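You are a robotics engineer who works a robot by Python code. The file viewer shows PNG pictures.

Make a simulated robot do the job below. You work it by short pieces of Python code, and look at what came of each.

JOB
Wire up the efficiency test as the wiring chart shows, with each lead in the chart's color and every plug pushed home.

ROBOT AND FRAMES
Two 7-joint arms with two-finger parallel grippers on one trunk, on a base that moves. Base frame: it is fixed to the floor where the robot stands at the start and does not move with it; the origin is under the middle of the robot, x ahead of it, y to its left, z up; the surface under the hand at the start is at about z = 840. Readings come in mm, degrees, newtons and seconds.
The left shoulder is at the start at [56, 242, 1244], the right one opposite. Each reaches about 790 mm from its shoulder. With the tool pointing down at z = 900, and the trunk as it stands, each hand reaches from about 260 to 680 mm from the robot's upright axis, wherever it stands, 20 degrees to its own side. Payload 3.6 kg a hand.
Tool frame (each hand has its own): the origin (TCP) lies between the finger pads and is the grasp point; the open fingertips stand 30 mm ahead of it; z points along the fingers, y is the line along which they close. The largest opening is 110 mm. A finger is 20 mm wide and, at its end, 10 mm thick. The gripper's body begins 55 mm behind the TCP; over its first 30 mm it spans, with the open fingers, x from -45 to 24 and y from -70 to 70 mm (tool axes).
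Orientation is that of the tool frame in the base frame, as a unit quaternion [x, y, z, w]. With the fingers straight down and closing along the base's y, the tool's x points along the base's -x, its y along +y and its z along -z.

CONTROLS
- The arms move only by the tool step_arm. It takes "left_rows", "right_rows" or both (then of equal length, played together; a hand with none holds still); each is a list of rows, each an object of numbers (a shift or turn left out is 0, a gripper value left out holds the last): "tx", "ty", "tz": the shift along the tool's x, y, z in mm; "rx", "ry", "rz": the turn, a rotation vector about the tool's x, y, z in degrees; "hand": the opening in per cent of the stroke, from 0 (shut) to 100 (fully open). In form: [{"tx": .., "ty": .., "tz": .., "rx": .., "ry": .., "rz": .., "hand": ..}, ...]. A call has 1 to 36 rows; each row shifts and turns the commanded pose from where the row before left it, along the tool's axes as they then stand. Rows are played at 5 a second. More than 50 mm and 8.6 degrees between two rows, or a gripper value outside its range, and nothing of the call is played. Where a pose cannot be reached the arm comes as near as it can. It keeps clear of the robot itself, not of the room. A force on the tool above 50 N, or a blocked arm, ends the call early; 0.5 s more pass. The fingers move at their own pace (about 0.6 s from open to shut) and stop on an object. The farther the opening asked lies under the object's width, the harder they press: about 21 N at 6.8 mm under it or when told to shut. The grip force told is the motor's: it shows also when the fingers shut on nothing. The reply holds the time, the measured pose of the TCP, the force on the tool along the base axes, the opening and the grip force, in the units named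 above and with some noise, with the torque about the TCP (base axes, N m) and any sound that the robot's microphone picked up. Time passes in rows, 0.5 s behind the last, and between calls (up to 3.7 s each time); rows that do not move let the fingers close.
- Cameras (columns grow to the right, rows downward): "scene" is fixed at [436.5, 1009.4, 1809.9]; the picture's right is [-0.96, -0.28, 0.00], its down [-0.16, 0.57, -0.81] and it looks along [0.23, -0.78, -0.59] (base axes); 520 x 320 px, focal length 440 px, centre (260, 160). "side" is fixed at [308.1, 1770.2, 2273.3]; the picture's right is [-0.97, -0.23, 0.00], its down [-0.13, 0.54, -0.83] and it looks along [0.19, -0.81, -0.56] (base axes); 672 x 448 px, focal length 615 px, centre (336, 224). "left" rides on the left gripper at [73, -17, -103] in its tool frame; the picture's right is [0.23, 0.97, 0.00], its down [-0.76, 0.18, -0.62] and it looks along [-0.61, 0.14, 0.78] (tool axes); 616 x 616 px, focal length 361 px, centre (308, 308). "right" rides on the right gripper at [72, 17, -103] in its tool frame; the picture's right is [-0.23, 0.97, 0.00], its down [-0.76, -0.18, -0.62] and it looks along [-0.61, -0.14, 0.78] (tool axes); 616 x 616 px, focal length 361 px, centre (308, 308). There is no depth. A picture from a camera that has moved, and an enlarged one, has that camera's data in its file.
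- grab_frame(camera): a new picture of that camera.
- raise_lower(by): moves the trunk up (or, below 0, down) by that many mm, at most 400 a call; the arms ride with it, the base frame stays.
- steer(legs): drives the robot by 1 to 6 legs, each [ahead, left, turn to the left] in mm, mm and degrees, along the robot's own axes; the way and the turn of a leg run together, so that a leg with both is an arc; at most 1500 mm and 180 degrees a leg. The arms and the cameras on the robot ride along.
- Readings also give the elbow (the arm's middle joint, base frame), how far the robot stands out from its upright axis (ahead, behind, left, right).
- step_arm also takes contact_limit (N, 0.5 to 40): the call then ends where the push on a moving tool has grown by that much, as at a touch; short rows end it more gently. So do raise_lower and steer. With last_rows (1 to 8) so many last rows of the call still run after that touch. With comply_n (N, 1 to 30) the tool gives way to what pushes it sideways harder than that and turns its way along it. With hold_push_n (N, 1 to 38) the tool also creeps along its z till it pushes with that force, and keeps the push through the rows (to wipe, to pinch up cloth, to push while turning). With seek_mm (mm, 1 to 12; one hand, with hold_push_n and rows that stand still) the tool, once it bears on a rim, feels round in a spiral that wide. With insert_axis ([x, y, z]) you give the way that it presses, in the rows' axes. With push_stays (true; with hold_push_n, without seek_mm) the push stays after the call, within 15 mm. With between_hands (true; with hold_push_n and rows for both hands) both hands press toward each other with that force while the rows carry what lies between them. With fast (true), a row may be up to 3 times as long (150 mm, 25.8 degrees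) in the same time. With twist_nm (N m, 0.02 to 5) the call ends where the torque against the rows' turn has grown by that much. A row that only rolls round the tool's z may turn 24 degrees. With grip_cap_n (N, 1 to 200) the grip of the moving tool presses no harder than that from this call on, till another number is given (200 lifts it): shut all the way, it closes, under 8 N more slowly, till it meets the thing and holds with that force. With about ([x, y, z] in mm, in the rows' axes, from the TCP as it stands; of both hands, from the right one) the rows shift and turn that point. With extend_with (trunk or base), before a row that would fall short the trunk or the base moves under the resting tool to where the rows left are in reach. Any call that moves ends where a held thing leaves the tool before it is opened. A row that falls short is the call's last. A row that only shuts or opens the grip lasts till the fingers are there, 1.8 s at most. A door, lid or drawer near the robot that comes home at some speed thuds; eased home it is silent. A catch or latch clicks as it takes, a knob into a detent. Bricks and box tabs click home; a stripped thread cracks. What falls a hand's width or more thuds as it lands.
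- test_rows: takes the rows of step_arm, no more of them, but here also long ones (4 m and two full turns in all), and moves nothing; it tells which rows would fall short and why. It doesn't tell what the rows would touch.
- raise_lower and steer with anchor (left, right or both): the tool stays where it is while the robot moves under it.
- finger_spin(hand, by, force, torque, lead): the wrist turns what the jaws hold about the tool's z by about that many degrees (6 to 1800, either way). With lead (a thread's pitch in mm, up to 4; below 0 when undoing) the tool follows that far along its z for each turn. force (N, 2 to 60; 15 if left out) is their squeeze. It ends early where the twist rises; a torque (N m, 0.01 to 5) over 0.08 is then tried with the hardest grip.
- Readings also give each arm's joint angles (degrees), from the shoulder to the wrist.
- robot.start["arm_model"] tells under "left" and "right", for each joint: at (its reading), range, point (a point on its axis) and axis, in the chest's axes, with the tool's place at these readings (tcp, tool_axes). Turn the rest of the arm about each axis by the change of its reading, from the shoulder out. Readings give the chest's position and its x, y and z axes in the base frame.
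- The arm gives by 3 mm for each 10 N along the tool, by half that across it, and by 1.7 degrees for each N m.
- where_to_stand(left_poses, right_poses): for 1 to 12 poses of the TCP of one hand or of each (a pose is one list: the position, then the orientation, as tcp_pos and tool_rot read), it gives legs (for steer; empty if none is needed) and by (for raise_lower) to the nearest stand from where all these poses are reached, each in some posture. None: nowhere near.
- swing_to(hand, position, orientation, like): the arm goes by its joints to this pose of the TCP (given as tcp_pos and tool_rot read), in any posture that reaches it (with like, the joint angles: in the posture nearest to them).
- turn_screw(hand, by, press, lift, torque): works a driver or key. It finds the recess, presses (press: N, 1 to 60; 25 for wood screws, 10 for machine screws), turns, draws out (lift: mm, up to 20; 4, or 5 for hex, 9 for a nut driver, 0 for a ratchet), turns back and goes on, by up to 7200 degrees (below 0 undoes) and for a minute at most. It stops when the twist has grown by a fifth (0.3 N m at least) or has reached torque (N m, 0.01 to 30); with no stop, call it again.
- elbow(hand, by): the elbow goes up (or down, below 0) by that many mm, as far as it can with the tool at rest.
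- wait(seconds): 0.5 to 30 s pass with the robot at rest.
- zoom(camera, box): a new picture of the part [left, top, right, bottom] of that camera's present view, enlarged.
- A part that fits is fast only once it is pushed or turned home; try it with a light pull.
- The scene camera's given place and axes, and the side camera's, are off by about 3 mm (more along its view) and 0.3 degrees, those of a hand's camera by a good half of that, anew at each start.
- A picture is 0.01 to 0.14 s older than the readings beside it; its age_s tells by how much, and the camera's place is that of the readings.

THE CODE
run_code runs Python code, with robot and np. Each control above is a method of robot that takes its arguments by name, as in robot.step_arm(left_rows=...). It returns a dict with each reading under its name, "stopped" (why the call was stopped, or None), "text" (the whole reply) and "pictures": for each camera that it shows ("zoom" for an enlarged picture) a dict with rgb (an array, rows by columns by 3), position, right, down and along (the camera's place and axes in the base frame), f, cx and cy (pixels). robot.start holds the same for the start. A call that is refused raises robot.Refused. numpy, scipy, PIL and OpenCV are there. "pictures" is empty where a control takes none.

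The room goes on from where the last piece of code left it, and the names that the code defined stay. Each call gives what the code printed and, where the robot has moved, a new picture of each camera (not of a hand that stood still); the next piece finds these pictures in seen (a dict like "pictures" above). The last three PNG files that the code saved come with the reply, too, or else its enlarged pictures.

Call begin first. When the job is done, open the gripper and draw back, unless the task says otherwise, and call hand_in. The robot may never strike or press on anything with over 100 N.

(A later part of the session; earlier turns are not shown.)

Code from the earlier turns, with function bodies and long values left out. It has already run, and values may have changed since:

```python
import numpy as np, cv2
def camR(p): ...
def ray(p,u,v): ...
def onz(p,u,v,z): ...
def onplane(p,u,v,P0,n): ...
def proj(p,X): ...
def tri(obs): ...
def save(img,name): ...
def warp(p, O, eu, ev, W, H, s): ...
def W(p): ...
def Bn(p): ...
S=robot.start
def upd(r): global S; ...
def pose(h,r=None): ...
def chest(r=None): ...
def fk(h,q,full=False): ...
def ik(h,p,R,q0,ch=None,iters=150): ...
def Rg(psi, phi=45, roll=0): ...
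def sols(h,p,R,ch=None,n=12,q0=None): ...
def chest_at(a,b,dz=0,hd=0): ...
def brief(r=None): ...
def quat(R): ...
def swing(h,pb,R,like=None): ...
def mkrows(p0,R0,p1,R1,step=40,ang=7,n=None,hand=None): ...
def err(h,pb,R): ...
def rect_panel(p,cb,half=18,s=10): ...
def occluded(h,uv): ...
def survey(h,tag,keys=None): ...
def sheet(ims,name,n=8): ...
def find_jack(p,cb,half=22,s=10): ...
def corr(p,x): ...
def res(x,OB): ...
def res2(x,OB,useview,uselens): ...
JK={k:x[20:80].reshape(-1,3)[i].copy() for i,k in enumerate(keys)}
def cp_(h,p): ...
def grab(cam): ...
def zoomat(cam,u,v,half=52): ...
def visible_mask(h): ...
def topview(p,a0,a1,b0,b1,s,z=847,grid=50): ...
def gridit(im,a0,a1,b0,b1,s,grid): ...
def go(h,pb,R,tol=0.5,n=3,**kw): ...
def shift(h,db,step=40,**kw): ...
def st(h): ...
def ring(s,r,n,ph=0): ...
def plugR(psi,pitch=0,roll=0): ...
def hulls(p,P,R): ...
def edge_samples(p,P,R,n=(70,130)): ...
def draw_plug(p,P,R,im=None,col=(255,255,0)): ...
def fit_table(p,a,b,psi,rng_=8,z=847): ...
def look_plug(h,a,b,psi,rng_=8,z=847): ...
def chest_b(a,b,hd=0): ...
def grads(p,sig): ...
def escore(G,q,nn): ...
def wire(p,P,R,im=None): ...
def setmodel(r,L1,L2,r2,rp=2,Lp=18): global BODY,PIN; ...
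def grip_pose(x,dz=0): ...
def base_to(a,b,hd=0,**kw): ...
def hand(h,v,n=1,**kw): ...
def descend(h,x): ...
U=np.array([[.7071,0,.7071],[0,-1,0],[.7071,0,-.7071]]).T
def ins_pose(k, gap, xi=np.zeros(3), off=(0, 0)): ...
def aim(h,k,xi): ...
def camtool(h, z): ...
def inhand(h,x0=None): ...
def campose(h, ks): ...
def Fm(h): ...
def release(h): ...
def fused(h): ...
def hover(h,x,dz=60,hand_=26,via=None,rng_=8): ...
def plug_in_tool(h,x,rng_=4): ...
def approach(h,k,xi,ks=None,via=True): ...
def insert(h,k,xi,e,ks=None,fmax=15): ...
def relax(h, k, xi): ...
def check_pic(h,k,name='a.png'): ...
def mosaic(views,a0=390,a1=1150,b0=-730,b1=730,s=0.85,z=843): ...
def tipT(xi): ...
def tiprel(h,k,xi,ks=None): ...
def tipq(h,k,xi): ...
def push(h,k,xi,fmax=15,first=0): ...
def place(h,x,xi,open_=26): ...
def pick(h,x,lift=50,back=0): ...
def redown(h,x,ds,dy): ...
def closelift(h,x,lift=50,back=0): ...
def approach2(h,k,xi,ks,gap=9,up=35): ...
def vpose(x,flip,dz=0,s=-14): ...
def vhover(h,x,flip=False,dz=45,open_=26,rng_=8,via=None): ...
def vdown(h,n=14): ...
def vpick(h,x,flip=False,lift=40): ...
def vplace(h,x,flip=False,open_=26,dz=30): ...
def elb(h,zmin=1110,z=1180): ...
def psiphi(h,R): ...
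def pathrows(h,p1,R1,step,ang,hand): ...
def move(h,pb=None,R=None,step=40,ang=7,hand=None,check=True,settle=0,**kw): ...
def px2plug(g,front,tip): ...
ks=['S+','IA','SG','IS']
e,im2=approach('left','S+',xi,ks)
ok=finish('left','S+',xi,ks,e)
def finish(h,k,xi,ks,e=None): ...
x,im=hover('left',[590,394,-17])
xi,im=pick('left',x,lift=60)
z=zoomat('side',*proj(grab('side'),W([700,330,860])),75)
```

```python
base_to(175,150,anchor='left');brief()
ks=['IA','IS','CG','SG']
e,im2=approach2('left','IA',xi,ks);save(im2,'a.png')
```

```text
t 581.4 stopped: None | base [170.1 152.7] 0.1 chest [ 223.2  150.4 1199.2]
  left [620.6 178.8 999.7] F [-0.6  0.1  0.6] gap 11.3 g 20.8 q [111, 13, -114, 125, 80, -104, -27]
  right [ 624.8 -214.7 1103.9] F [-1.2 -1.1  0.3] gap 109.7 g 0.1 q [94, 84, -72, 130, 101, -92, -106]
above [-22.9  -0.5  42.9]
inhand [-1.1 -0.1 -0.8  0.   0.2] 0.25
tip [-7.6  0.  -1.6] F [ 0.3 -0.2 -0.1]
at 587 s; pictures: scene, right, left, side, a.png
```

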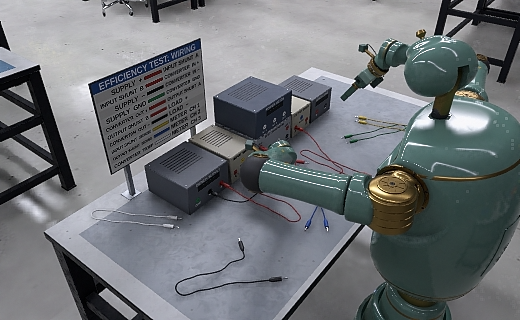

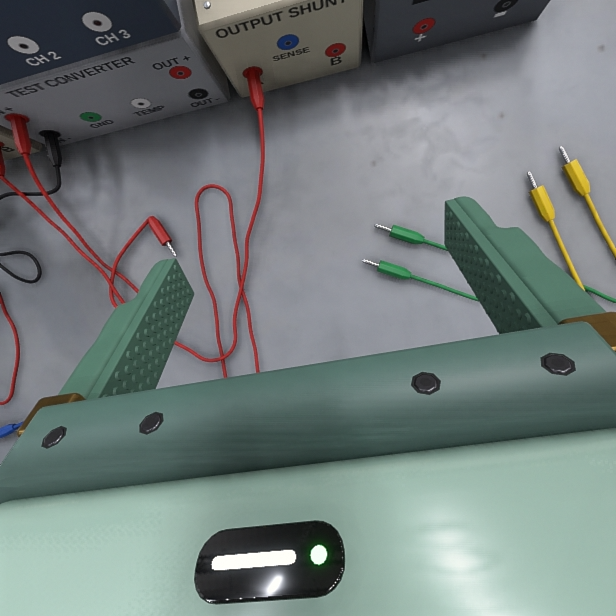

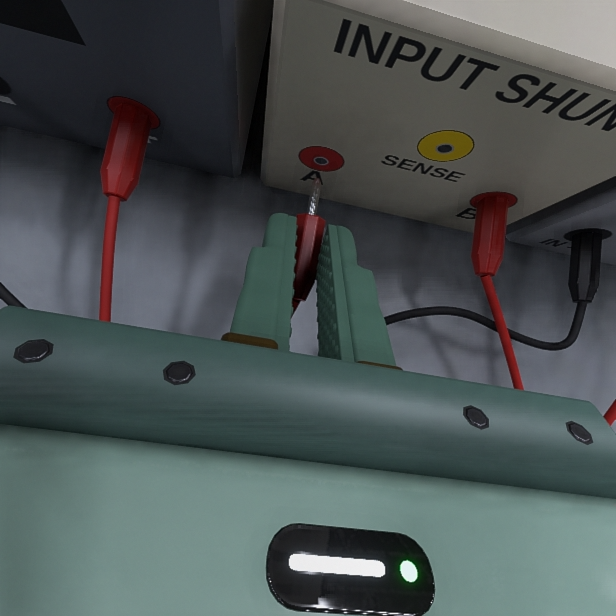

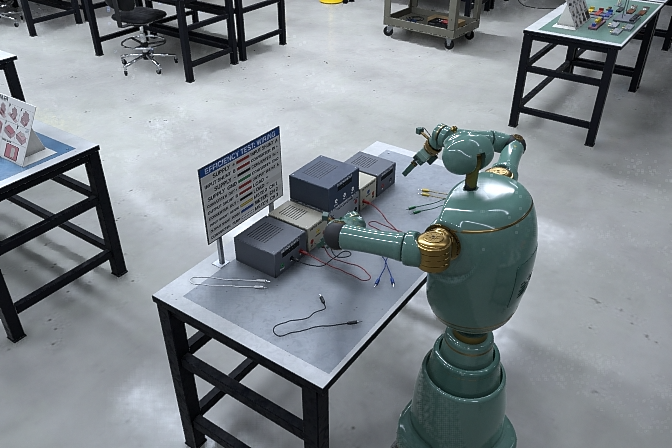

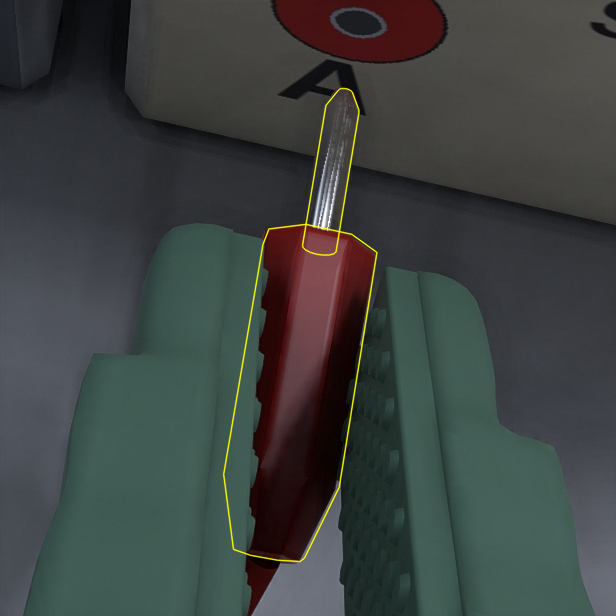

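```python
ok=finish('left','IA',xi,ks,e)
if ok:
    move('left',[620,330,1100],Rg(0,55),hand=100)
    base_to(110,-150);brief()
    move('right',[500,-430,1050],Rg(0,70),hand=100,settle=1)
    g=grab('right');z=zoomat('right',*proj(g,W([530,-490,843])),85);save(z['rgb'],'b.png')
```

```text
tip [-5.4 -0.  -0.4]
-1.1/-0,0,-1 | 1.3/0,0,0 | 3.5/-0,1,0 | 5.0/-2,1,-1 | 5.2/-3,2,-1 | 7.5/-2,1,-2 | 9.6/-2,2,-1 | 10.2/-3,2,-0 | 11.7/-6,3,0 | 12.4/-8,3,1 | 12.9/-10,3,0 | 16.5/-8,2,0 snap| 17.7/-9,1,0 | 17.5/-11,1,-1 | 17.6/-13,3,-1 | 17.6/-17,4,1 | 
snap True depth 17.6
camera depth [18.  -0.5  0.4]
pull [ 2.4 -0.4  2. ] [17.7 -1.3  0.4]
rest [-2.4 -0.1 -0.8] [17.7 -1.3  0.3]
t 623.6 stopped: None | base [ 114.1 -158.4] -0.3 chest [ 164.3 -157.4 1196.7]
  left [ 559.1   23.  1100.7] F [ 0.3 -0.7 -0.4] gap 110.1 g 0.1 q [130, 48, -111, 136, 98, -90, -62]
  right [ 567.2 -522.1 1102.7] F [ 0.2 -0.   0.6] gap 109.7 g 0.0 q [94, 84, -72, 130, 102, -92, -106]
at 626 s; pictures: scene, right, left, side, a.png, b.png
```

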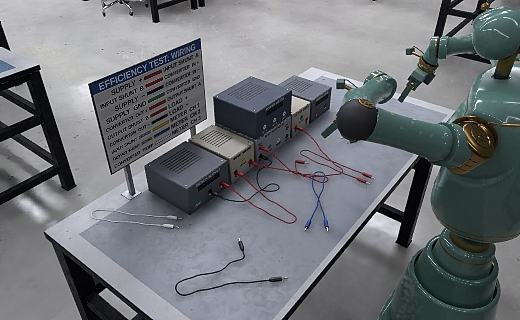

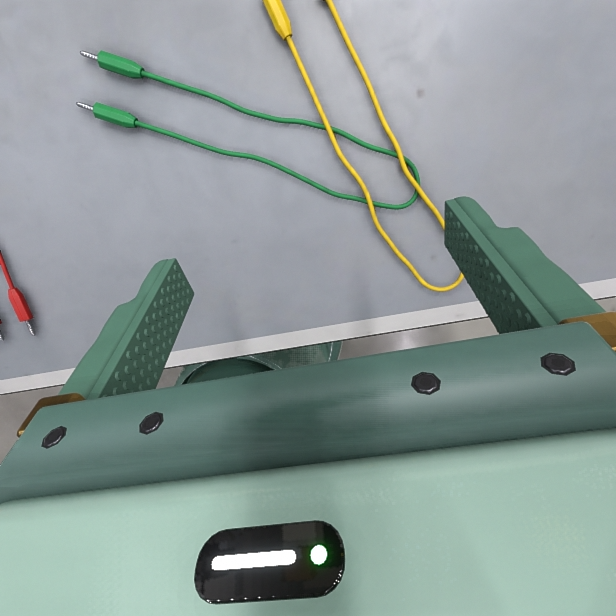

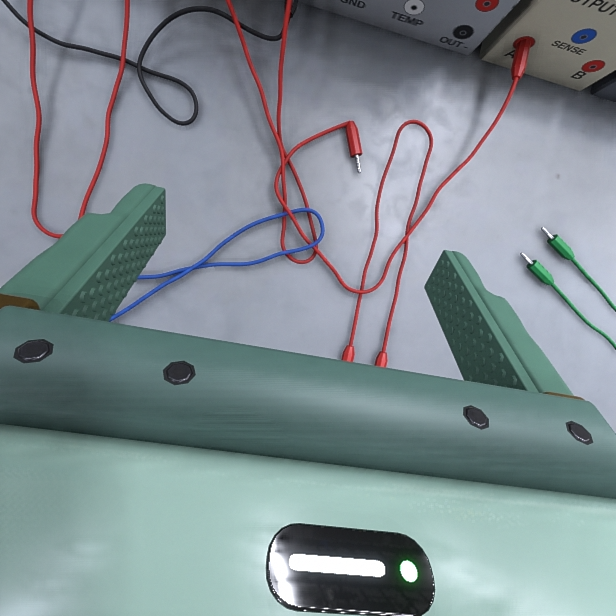

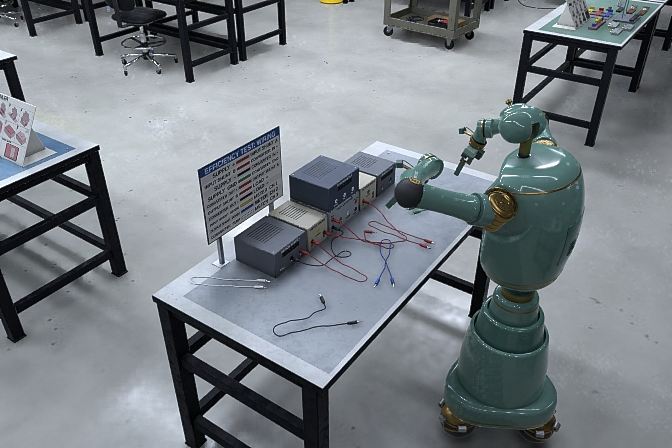

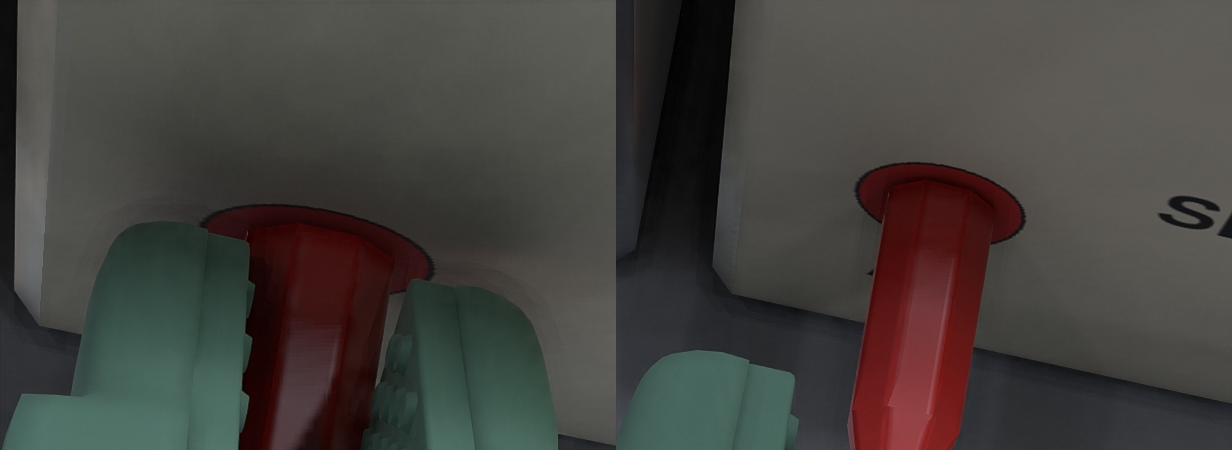

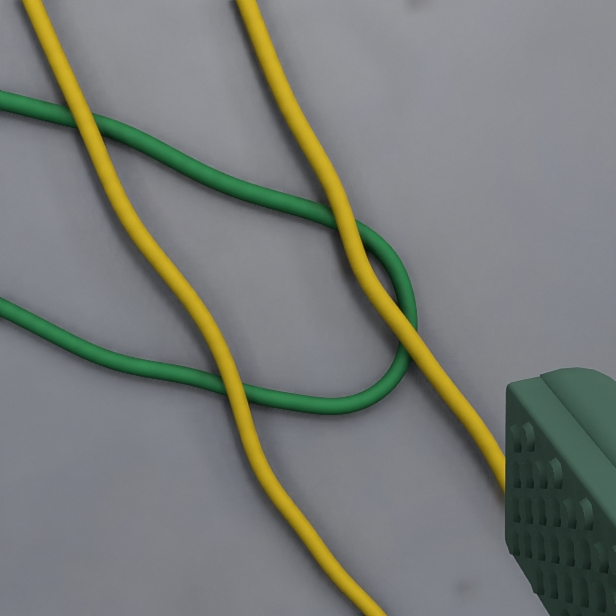

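```python
g=grab('right');G2=px2plug(g,(99,58),(82,53));G1=px2plug(g,(95,109),(77,104));print(G1,G2)
move('right',[560,-560,1120],Rg(0,55))
base_to(160,-335);brief()
pb,R=grip_pose(G2)
print([(round(m),q.round(),Bn(el)) for m,q,el in sols('left',W(pb),R,n=3,q0=[90,26,-100,80,90,-120,0])[:2]])
move('right',[560,-760,1120],Rg(0,55))
x,im=hover('left',G2,via=[650,-270,1020]);save(im,'a.png')
```

```text
[ 637.4 -259.3   63.1] [ 670.6 -277.4   62.4]
t 628.7 stopped: None | base [ 162.2 -335.1] 0.3 chest [ 212.8 -337.2 1197.6]
  left [ 606.  -153.9 1100.9] F [ 0.1 -0.5 -0.1] gap 110.1 g 0.1 q [130, 48, -111, 136, 98, -90, -62]
  right [ 610.2 -735.7 1122.7] F [-0.1 -0.7 -0.4] gap 109.7 g 0.0 q [93, 90, -67, 127, 106, -91, -114]
[(14, array([  85.,   -9., -112.,   69.,  107., -132.,   14.]), array([ 524.8, -168.5, 1118.1])), (8, array([  96.,  -15., -128.,   69., -140.,  113.,  113.]), array([ 525.5, -195.3, 1165.5]))]
plug [ 670.5 -278.8   61.8] 0.76
elbow [ 529.5 -177.2 1207.6] [ 103.  -12. -122.   77.  121. -121.   12.]
at 633 s; pictures: scene, right, left, side, a.png
```

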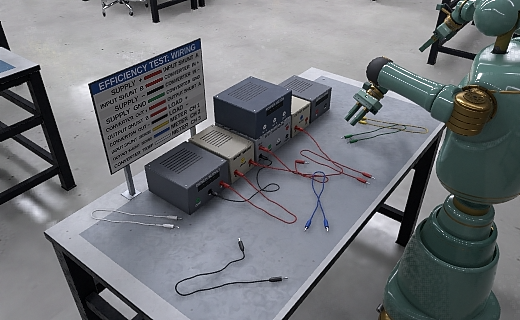

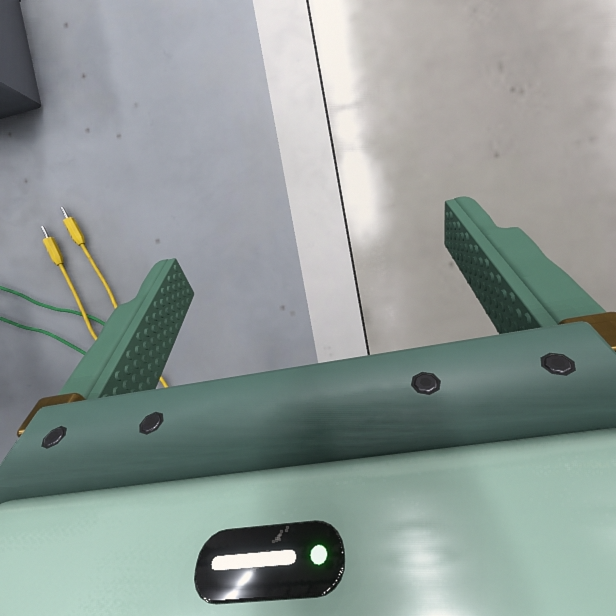

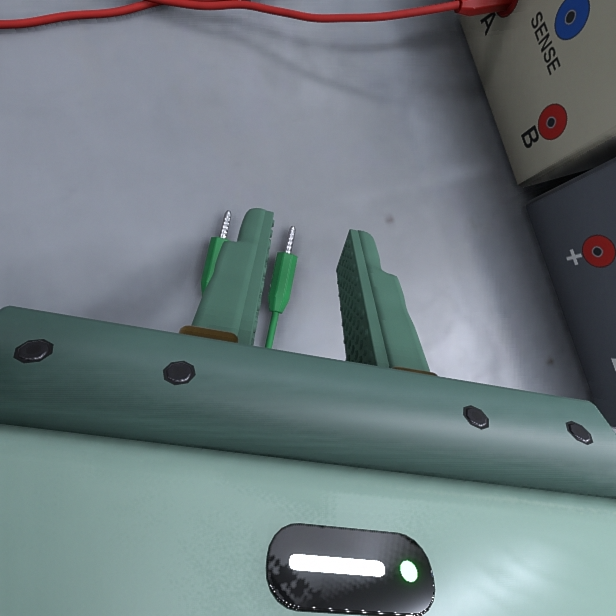

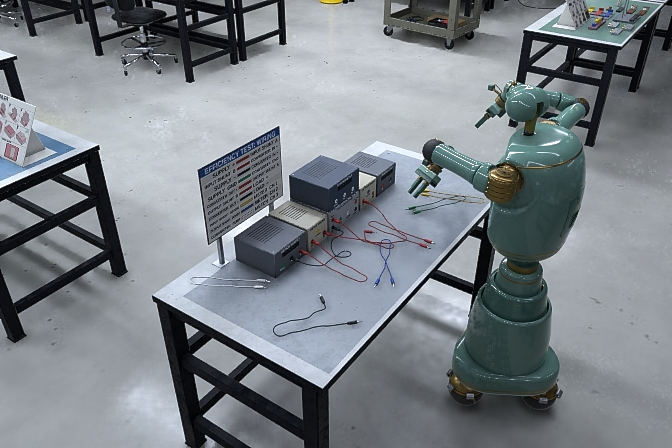

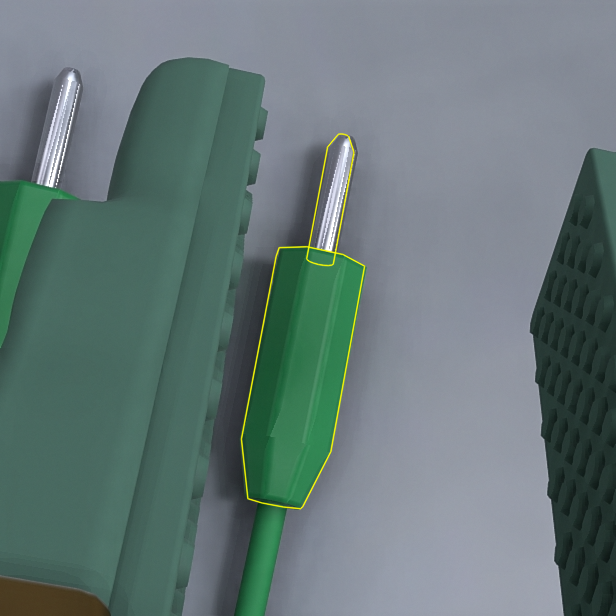

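```python
def pick(h,x,lift=50,back=0):
    pb,R=grip_pose(x,12);r=move(h,pb,R,step=12,contact_limit=5,settle=2)
    if r['stopped']: brief();raise RuntimeError('touch')
    x2,e,Rn,im0=plug_in_tool(h,x)
    d=Bn(Rn@U@[e[0]-0.8,e[1],0]);R2=Rg(x2[2]);p,_=pose(h)
    move(h,Bn(p)+[d[0],d[1],-5],R2,step=4,check=False,contact_limit=4)
    r=upd(robot.step_arm(**{h+'_rows':mkrows(pose(h)[0],pose(h)[1],pose(h)[0]+[0,0,-12],pose(h)[1],1.2)},contact_limit=2.0))
    x3,e,Rn,im0=plug_in_tool(h,x2);z=Bn(fused(h)[0])[2];print('down',e,round(z,1),Bn(S[h+'_contact_force']),bool(r['stopped']))
    if z>870.3 or abs(e[0])>4 or abs(e[1])>4: save(im0,'a.png');raise RuntimeError('not placed')
    ds=e[0]-0.6 if (e[0]<-0.8 or e[0]>2.2) else 0
    shift(h,Bn(plugR(x2[2])@[ds,0,0.4]))
    return closelift(h,x2,lift,back)
xi,im=pick('left',x,lift=50)
move('left',[680,-160,960],Rg(45),step=20,ang=6)
move('left',[720,-30,970],Rg(5),step=20,ang=6);elb('left',1080,1130)
ks=['CG','CT','OUT+','OUT-']
e,im2=approach2('left','CG',xi,ks,gap=14);save(np.hstack([im,im2]),'a.png')
```

```text
plug [ 670.6 -277.1   61.8] 0.73
plug [ 670.8 -277.1   61.7] 0.69
down [ 2.7 -0.8 -0.5] 868.2 [0.1 0.4 2.6] True
inhand [ 0.7 -0.1  0.   0.  -0.2] 0.26
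gap 10.9 [ 1.3  0.3 -0.1]
above [-24.4  -1.8  39.4]
inhand [ 0.9 -0.  -0.8  0.   0.2] 0.23
tip [-14.8  -0.9  -0.4] F [0.4 0.2 0.1]
at 650 s; pictures: scene, left, side, a.png
```

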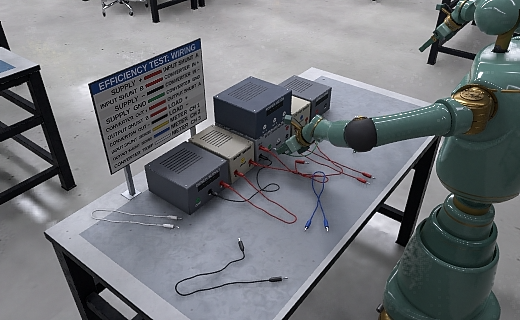

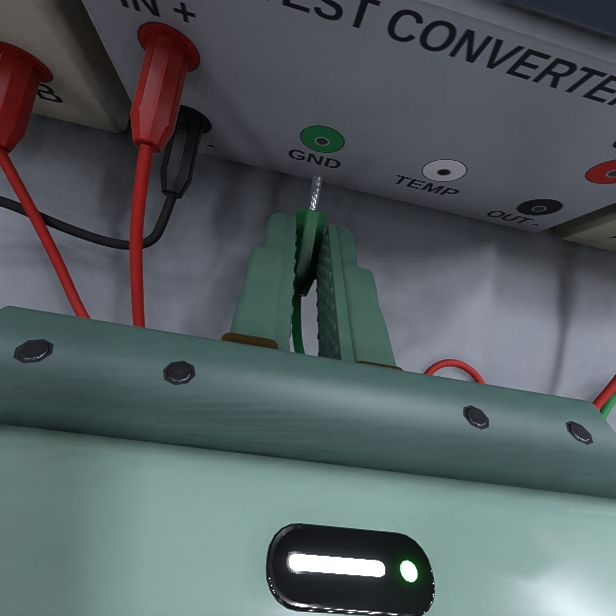

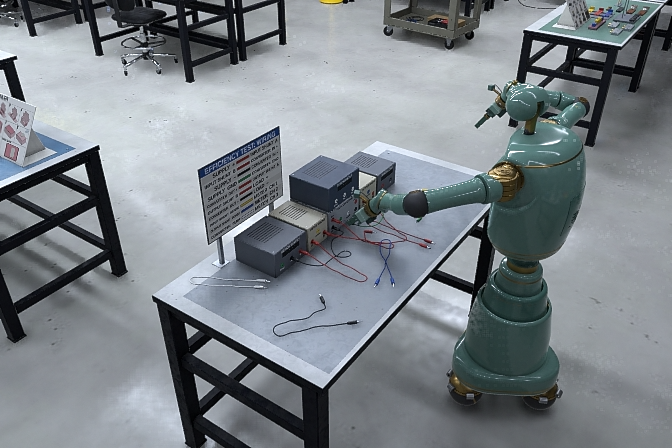

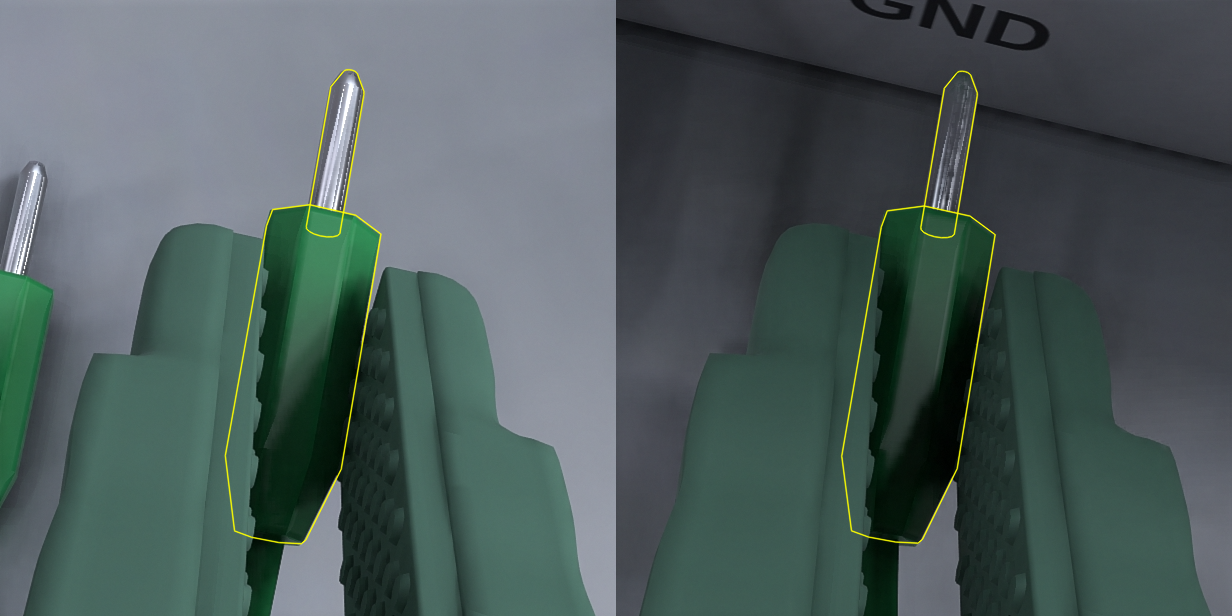

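```python
ok=finish('left','CG',xi,ks,e)
if ok:
    move('left',[600,-200,1080],Rg(0,60),hand=100,settle=1)
    save(topview(grab('left'),420,850,-550,100,1.4,846),'b.png')
```

```text
tip [-5.   1.   1.8]
tip [-5.8  0.5 -0.7]
tip [-5.4 -0.8 -0. ]
-1.9/-0,-0,0 | -0.0/-0,-0,-0 | 1.5/-2,-0,1 | 3.6/-1,-0,1 | 5.2/-3,1,1 | 7.5/-3,0,2 | 7.8/-2,1,1 | 10.4/-2,0,1 | 11.1/-4,0,2 | 12.1/-7,0,2 | 11.9/-9,-1,1 | 15.2/-8,1,1 | 16.0/-8,0,3 snap| 17.5/-9,0,3 | 16.9/-13,0,2 | 17.4/-16,0,2 | 
snap True depth 17.4
camera depth [18.1  0.1  0.3]
pull [ 2.8 -0.1  1.5] [17.  -0.6  0.7]
rest [-2.8 -1.3 -0.9] [17.  -0.6  0.7]
at 686 s; pictures: scene, left, side, a.png, b.png
```

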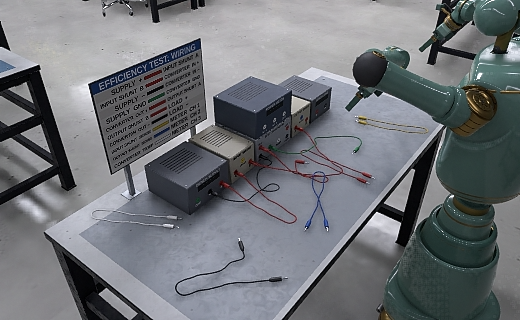

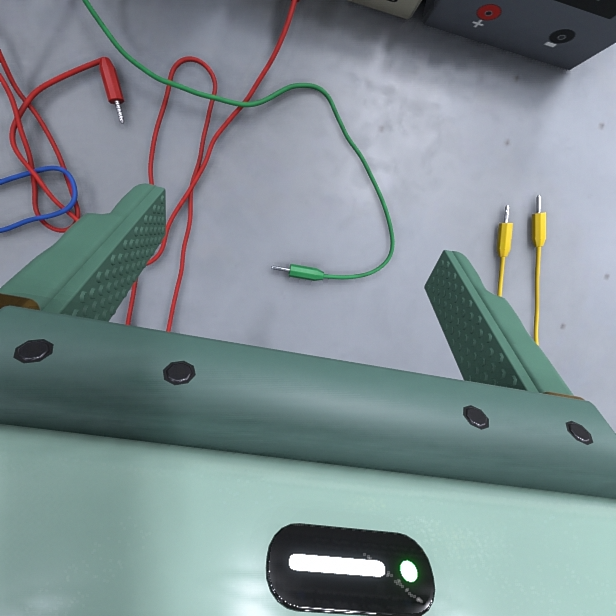

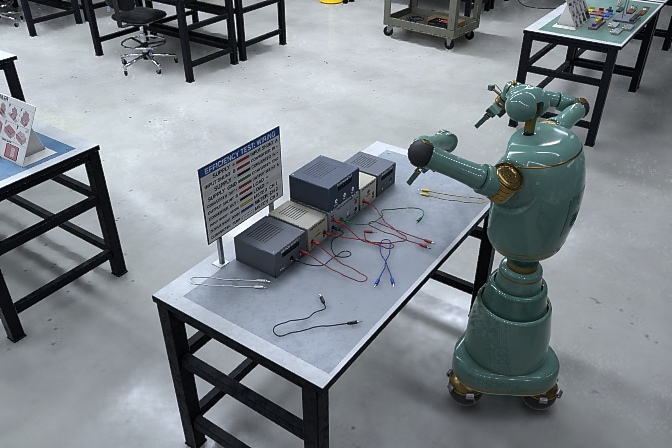

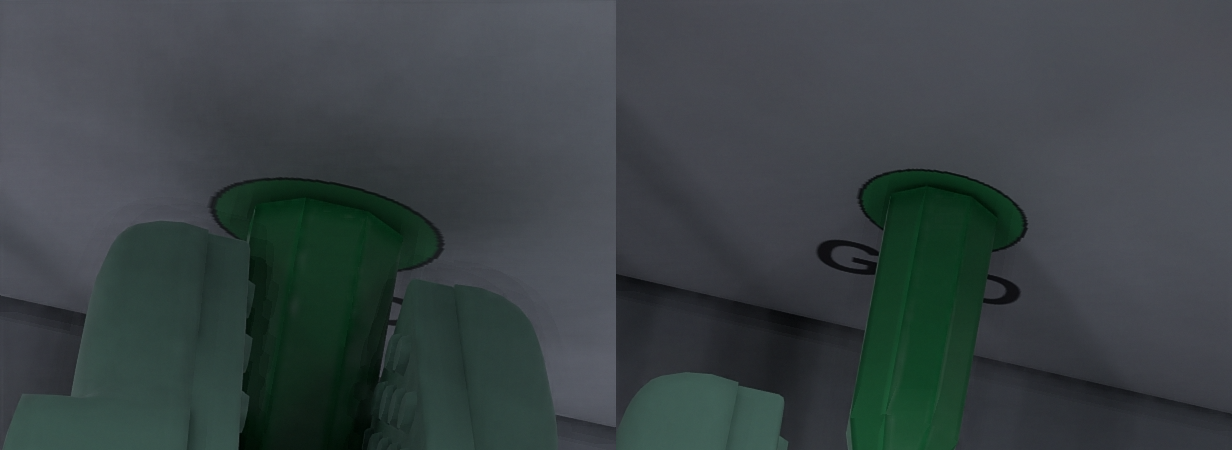

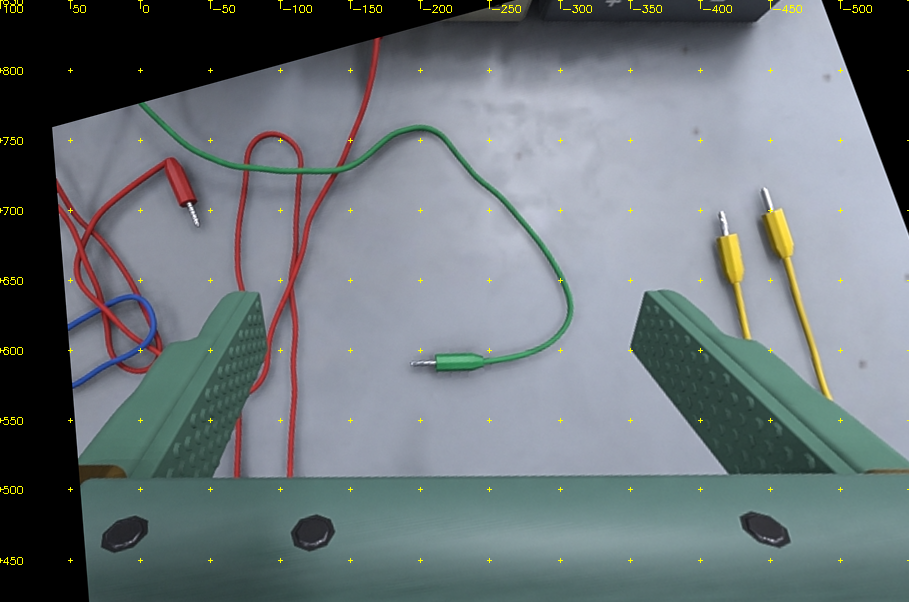

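```python
x,im=hover('left',[591,-211,92],via=[610,-230,1000])
xi,im=pick('left',x,lift=70)
move('left',[620,-180,1080],Rg(45),step=20,ang=6)
move('left',[610,-130,1180],Rg(0),step=20,ang=6,settle=2);brief();print(Fm('left'),Bn(S['left_elbow']))
save(im,'a.png');z=zoomat('scene',*proj(grab('scene'),W([680,-50,960])),90);save(z['rgb'],'c.png')
```

```text
plug [ 591.  -213.    92.4] 0.7
elbow [ 534.6 -154.1 1232.1] [ 109.   -7. -129.   86.  144. -119.   36.]
plug [ 592.  -210.8   92.5] 0.65
plug [ 590.5 -211.6   92.3] 0.62
down [0.4 0.4 0.1] 868.7 [-1.8  0.2  1.6] True
inhand [ 1.4  0.1  0.   0.  -0.5] 0.25
gap 11.8 [-0.1 -0.5  0.1]
t 704.3 stopped: None | base [ 162.  -334.7] 0.3 chest [ 213.7 -337.4 1194.1]
  left [ 610.  -128.8 1178.1] F [-0.   0.6 -0.3] gap 11.8 g 21.6 q [102, 53, -65, 137, 111, -124, -61]
  right [ 561.6 -761.7 1121. ] F [-0.2 -0.1 -0.3] gap 109.7 g 0.1 q [92, 102, -66, 132, 110, -86, -122]
[-0.4  0.1  0.2] [ 439.3  141.5 1218.1]
at 704 s; pictures: scene, left, side, a.png, c.png
```

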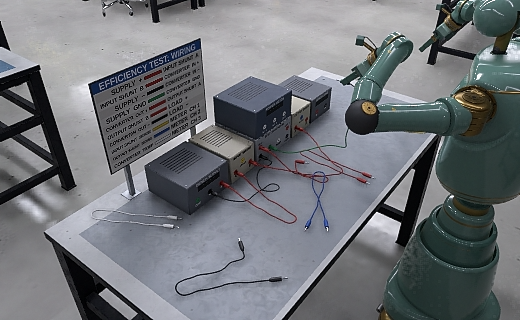

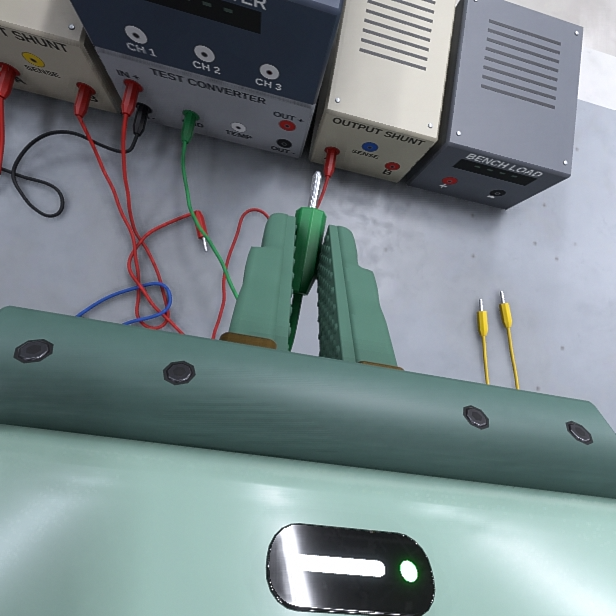

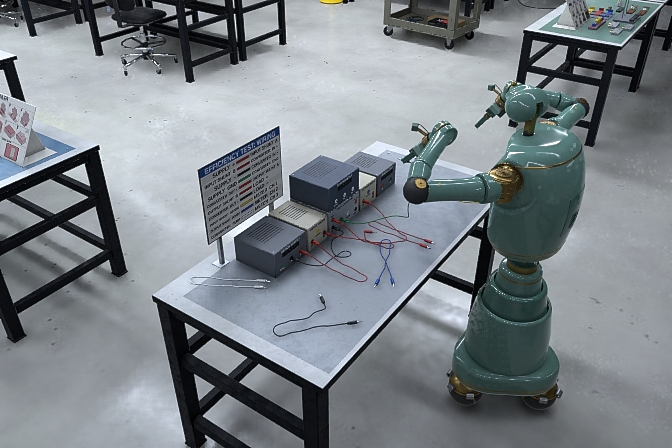

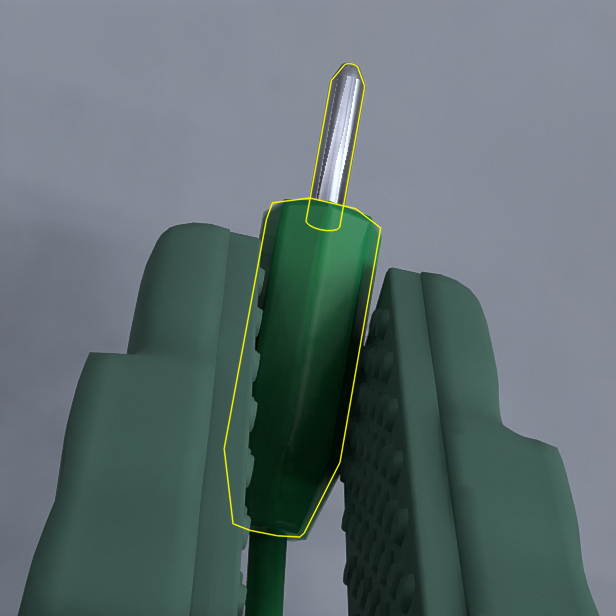

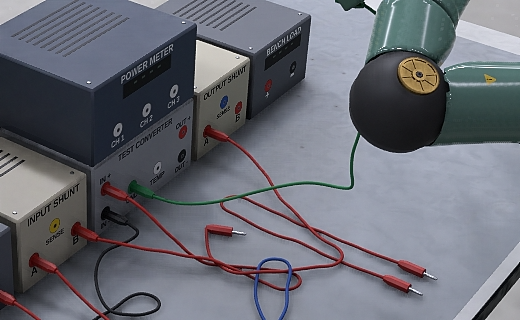

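```python
base_to(165,-30);print(Bn(pose('left')[0]),Fm('left'))
move('left',[680,260,1050],Rg(0),step=20,settle=1)
base_to(175,130,anchor='left');brief()
move('left',[730,350,960],Rg(0),step=15,settle=1);elb('left',1080,1130)
ks=['SG']
xi2,im,_=inhand('left',xi)
e,im2=approach('left','SG',xi,ks,via=False);save(np.hstack([im,im2]),'a.png')
z=zoomat('scene',*proj(grab('scene'),W([720,220,860])),80);save(z['rgb'],'c.png')
```

```text
[ 619.   170.5 1179.4] [-0.4  0.2 -0.5]
t 713.2 stopped: None | base [174.1 133.5] 0.2 chest [ 224.9  132.  1194.7]
  left [ 679.5  262.7 1049. ] F [-0.3 -0.4 -1. ] gap 11.8 g 21.1 q [79, 37, -71, 127, 78, -121, -61]
  right [ 571.4 -294.8 1120.5] F [0.5 0.2 0. ] gap 109.7 g 0.1 q [92, 102, -66, 132, 110, -86, -122]
inhand [ 1.6  0.3 -0.8  0.   0.6] 0.29
inhand [ 1.6  0.3 -0.8  0.   0.7] 0.25
tip [-20.3   1.6  -0.2] F [ 0.1  0.1 -0.1]
at 719 s; pictures: scene, right, left, side, a.png, c.png
```

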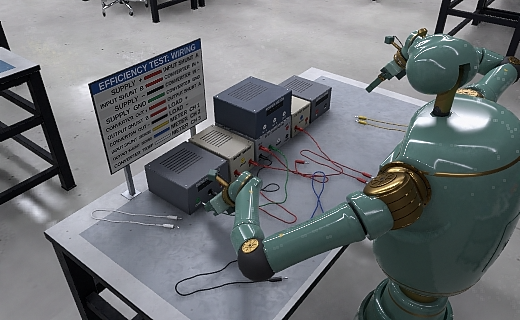

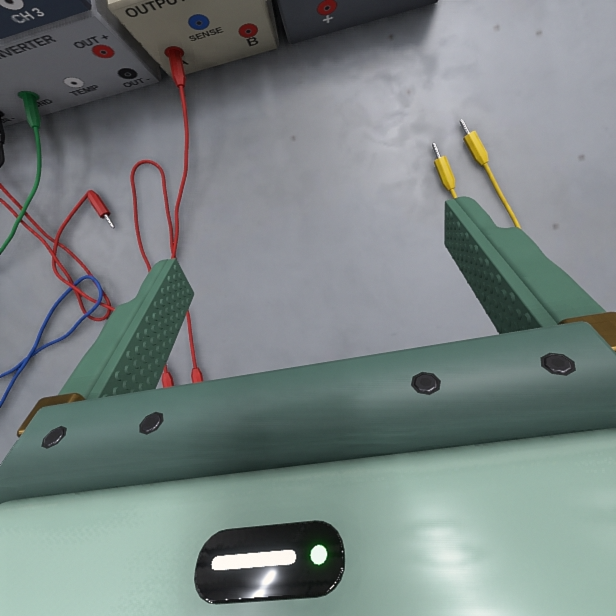

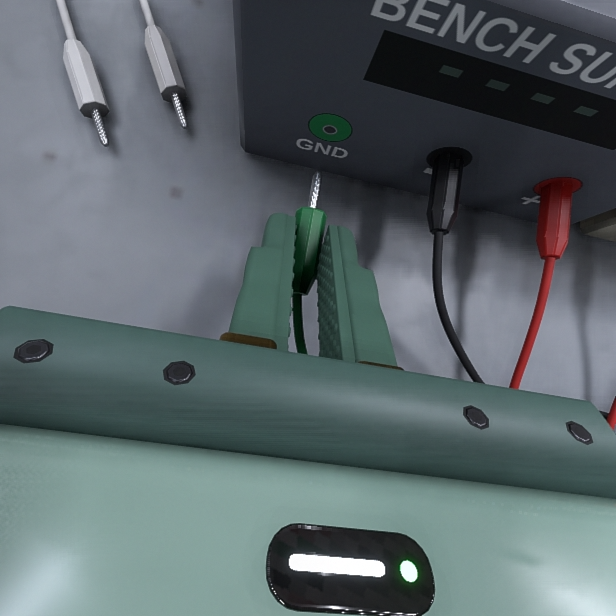

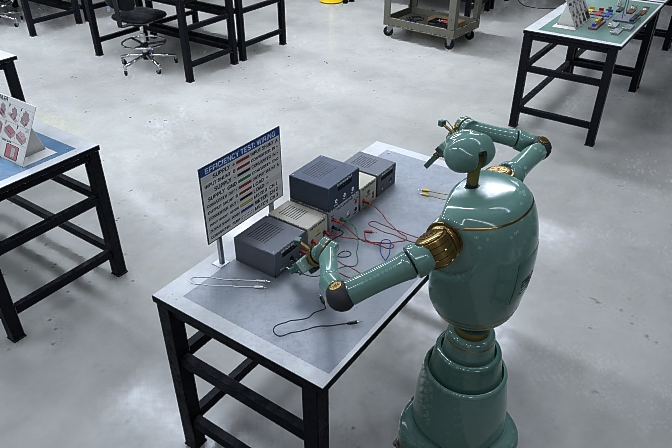

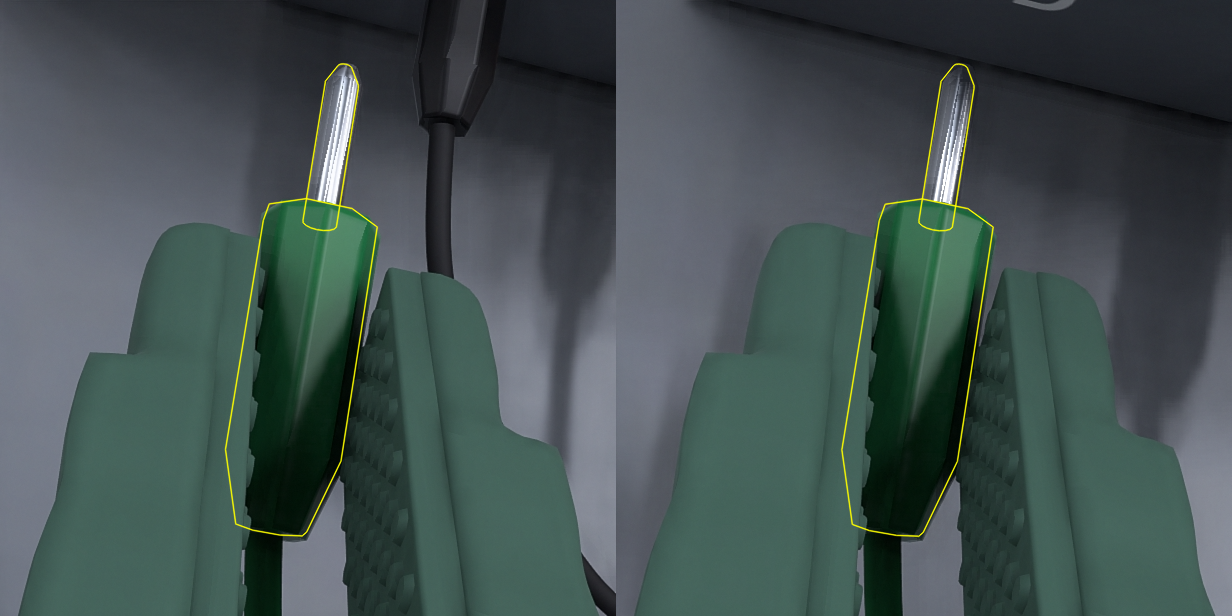

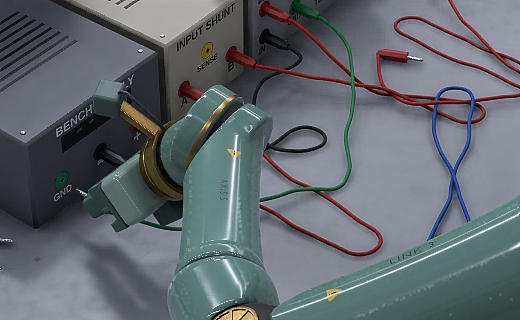

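```python
xi=np.array([1.6,0.25,-0.6,0,0.5])
ok=finish('left','SG',xi,['SG','SG'])
if ok:
    move('left',[600,470,1080],Rg(0,58),hand=100,settle=1)
    save(topview(grab('left'),420,900,100,730,1.4,846),'b.png')
```

```text
tip [-5.1 -1.  -0.1]
tip [-4.7 -1.1  0.3]
tip [-5.3  0.3  0.1]
1.2/-0,-0,-0 | 2.0/-0,-0,-0 | 4.1/-0,-0,-1 | 5.7/-2,-1,-1 | 6.3/-3,-1,-2 | 8.5/-2,-0,-2 | 11.2/-2,0,-2 | 12.3/-3,-1,-1 | 13.0/-5,-1,0 | 12.8/-7,0,0 | 14.5/-10,0,-1 | 16.7/-8,-0,0 | 16.7/-8,0,0 snap| 18.3/-11,-0,1 | 18.7/-14,1,1 | 18.3/-18,1,0 | 
snap True depth 18.3
no SG 0.21
camera depth [18.3  0.3 -0.3]
pull [2.5 1.1 1.4] [18.5  0.5 -0.2]
rest [-3.1 -0.   1.1] [18.5  0.3 -0.2]
at 756 s; pictures: scene, left, side, a.png, b.png
```

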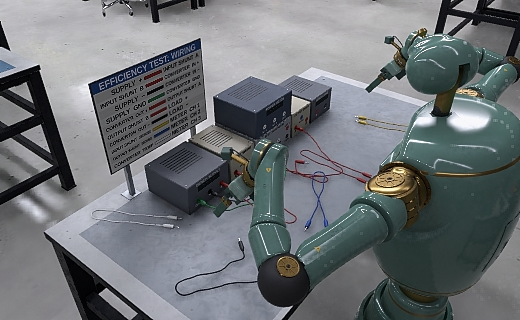

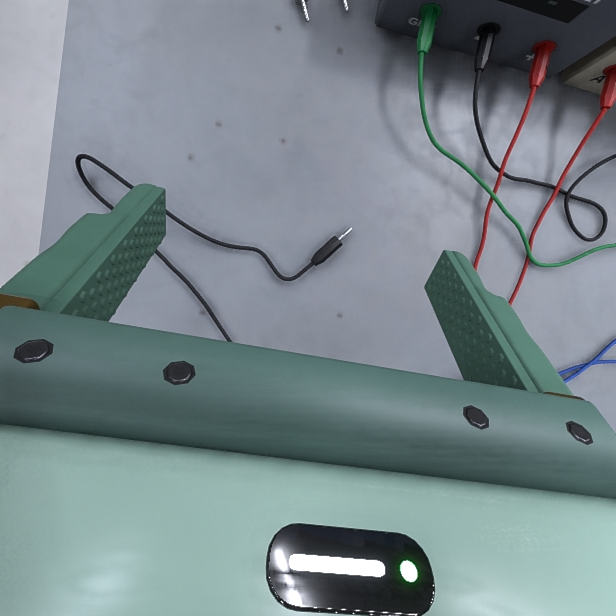

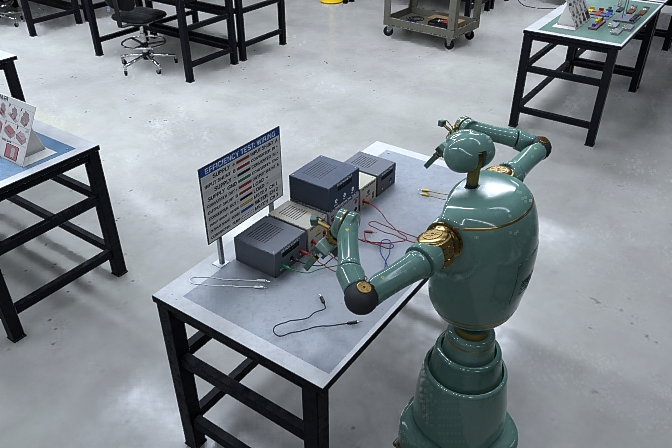

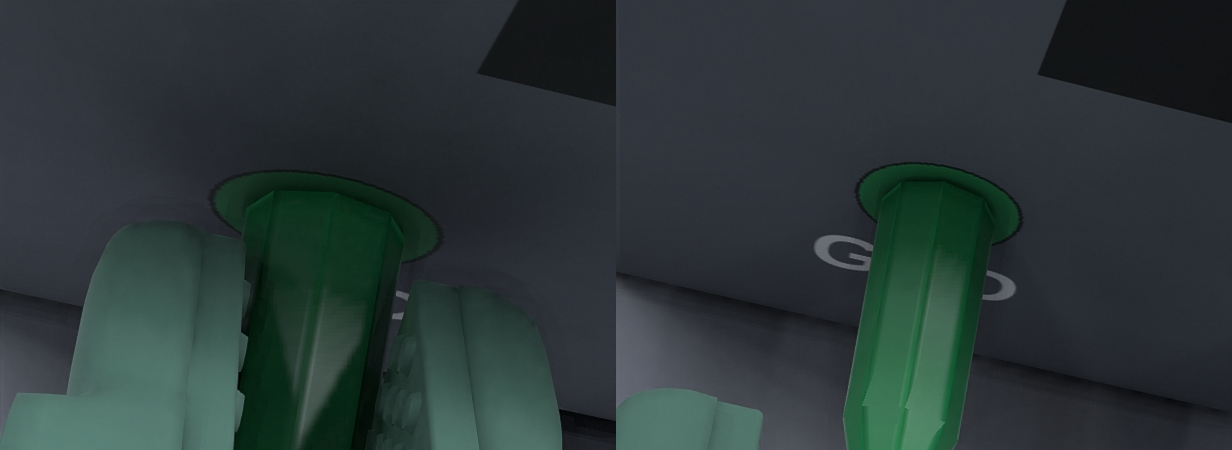

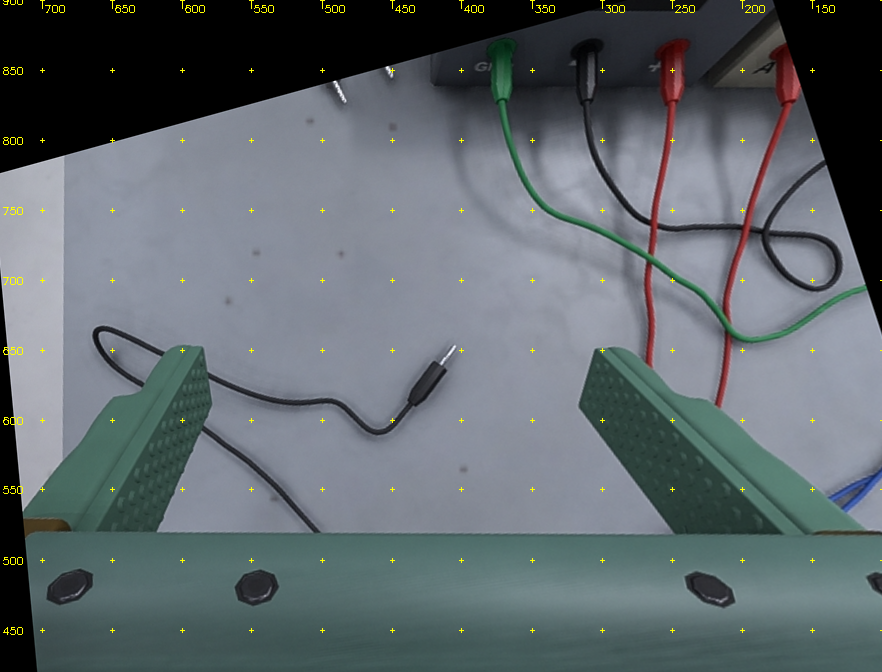

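```python
move('left',[620,420,1100],Rg(0,55))
move('right',[600,-150,1150],Rg(0,60))
base_to(130,390);brief()
x,im=hover('left',[640,415,-37],via=[630,450,1000]);elb('left',1080,1140)
xi,im=pick('left',x,lift=70);xiL=xi.copy()
move('left',[660,640,1080],Rg(0),step=20,ang=6,settle=1);elb('left',1080,1140);brief();save(im,'a.png')
pb,R=vpose([470,440,-135],False)
print([(round(m),q.round(),Bn(el)) for m,q,el in sols('right',W(pb),R,n=3,q0=[100,26,-110,100,110,-90,30])[:2]])
```

```text
t 761.0 stopped: None | base [131.3 401.4] 0.1 chest [ 182.   401.3 1199.5]
  left [ 579.2  689.5 1098.4] F [-0.9  0.5 -0.6] gap 110.0 g 0.0 q [84, 71, -62, 136, 100, -106, -85]
  right [ 558.3  114.8 1149.5] F [-0.9 -0.4  0.3] gap 109.7 g 0.0 q [97, 69, -62, 134, 122, -119, -78]
plug [639.4 417.3 -37.1] 0.62
elbow [ 426.2  791.  1035.1] [  61.   34.  -74.  118.   51.  -77. -113.]
elbow 1035 -> [ 468.   794.3 1135.8]
plug [639.8 417.3 -36.8] 0.61
plug [638.5 417.  -36.8] 0.6
down [ 1.  -0.6  0.5] 868.2 [-0.9  0.9  2.5] True
inhand [ 1.9  0.1  0.   0.  -0.4] 0.26
gap 11.0 [ 0.5  0.1 -0.7]
t 777.9 stopped: None | base [131.4 401.3] 0.1 chest [ 182.3  401.3 1199.1]
  left [ 660.4  640.5 1081.8] F [-0.6  0.4  0.3] gap 11.0 g 21.0 q [105, 59, -94, 126, 77, -87, -80]
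  right [ 558.5  114.9 1149.4] F [0.1 0.4 0.5] gap 109.7 g 0.1 q [97, 69, -62, 134, 122, -119, -78]
[(28, array([  71.,    5.,  -89.,  102.,  101., -115.,   89.]), array([ 481.1,  160.5, 1054.7])), (28, array([  68.,    5.,  -86.,  102.,  101., -119.,   89.]), array([ 473.9,  161.2, 1041.4]))]
at 778 s; pictures: scene, right, left, side, a.png
```

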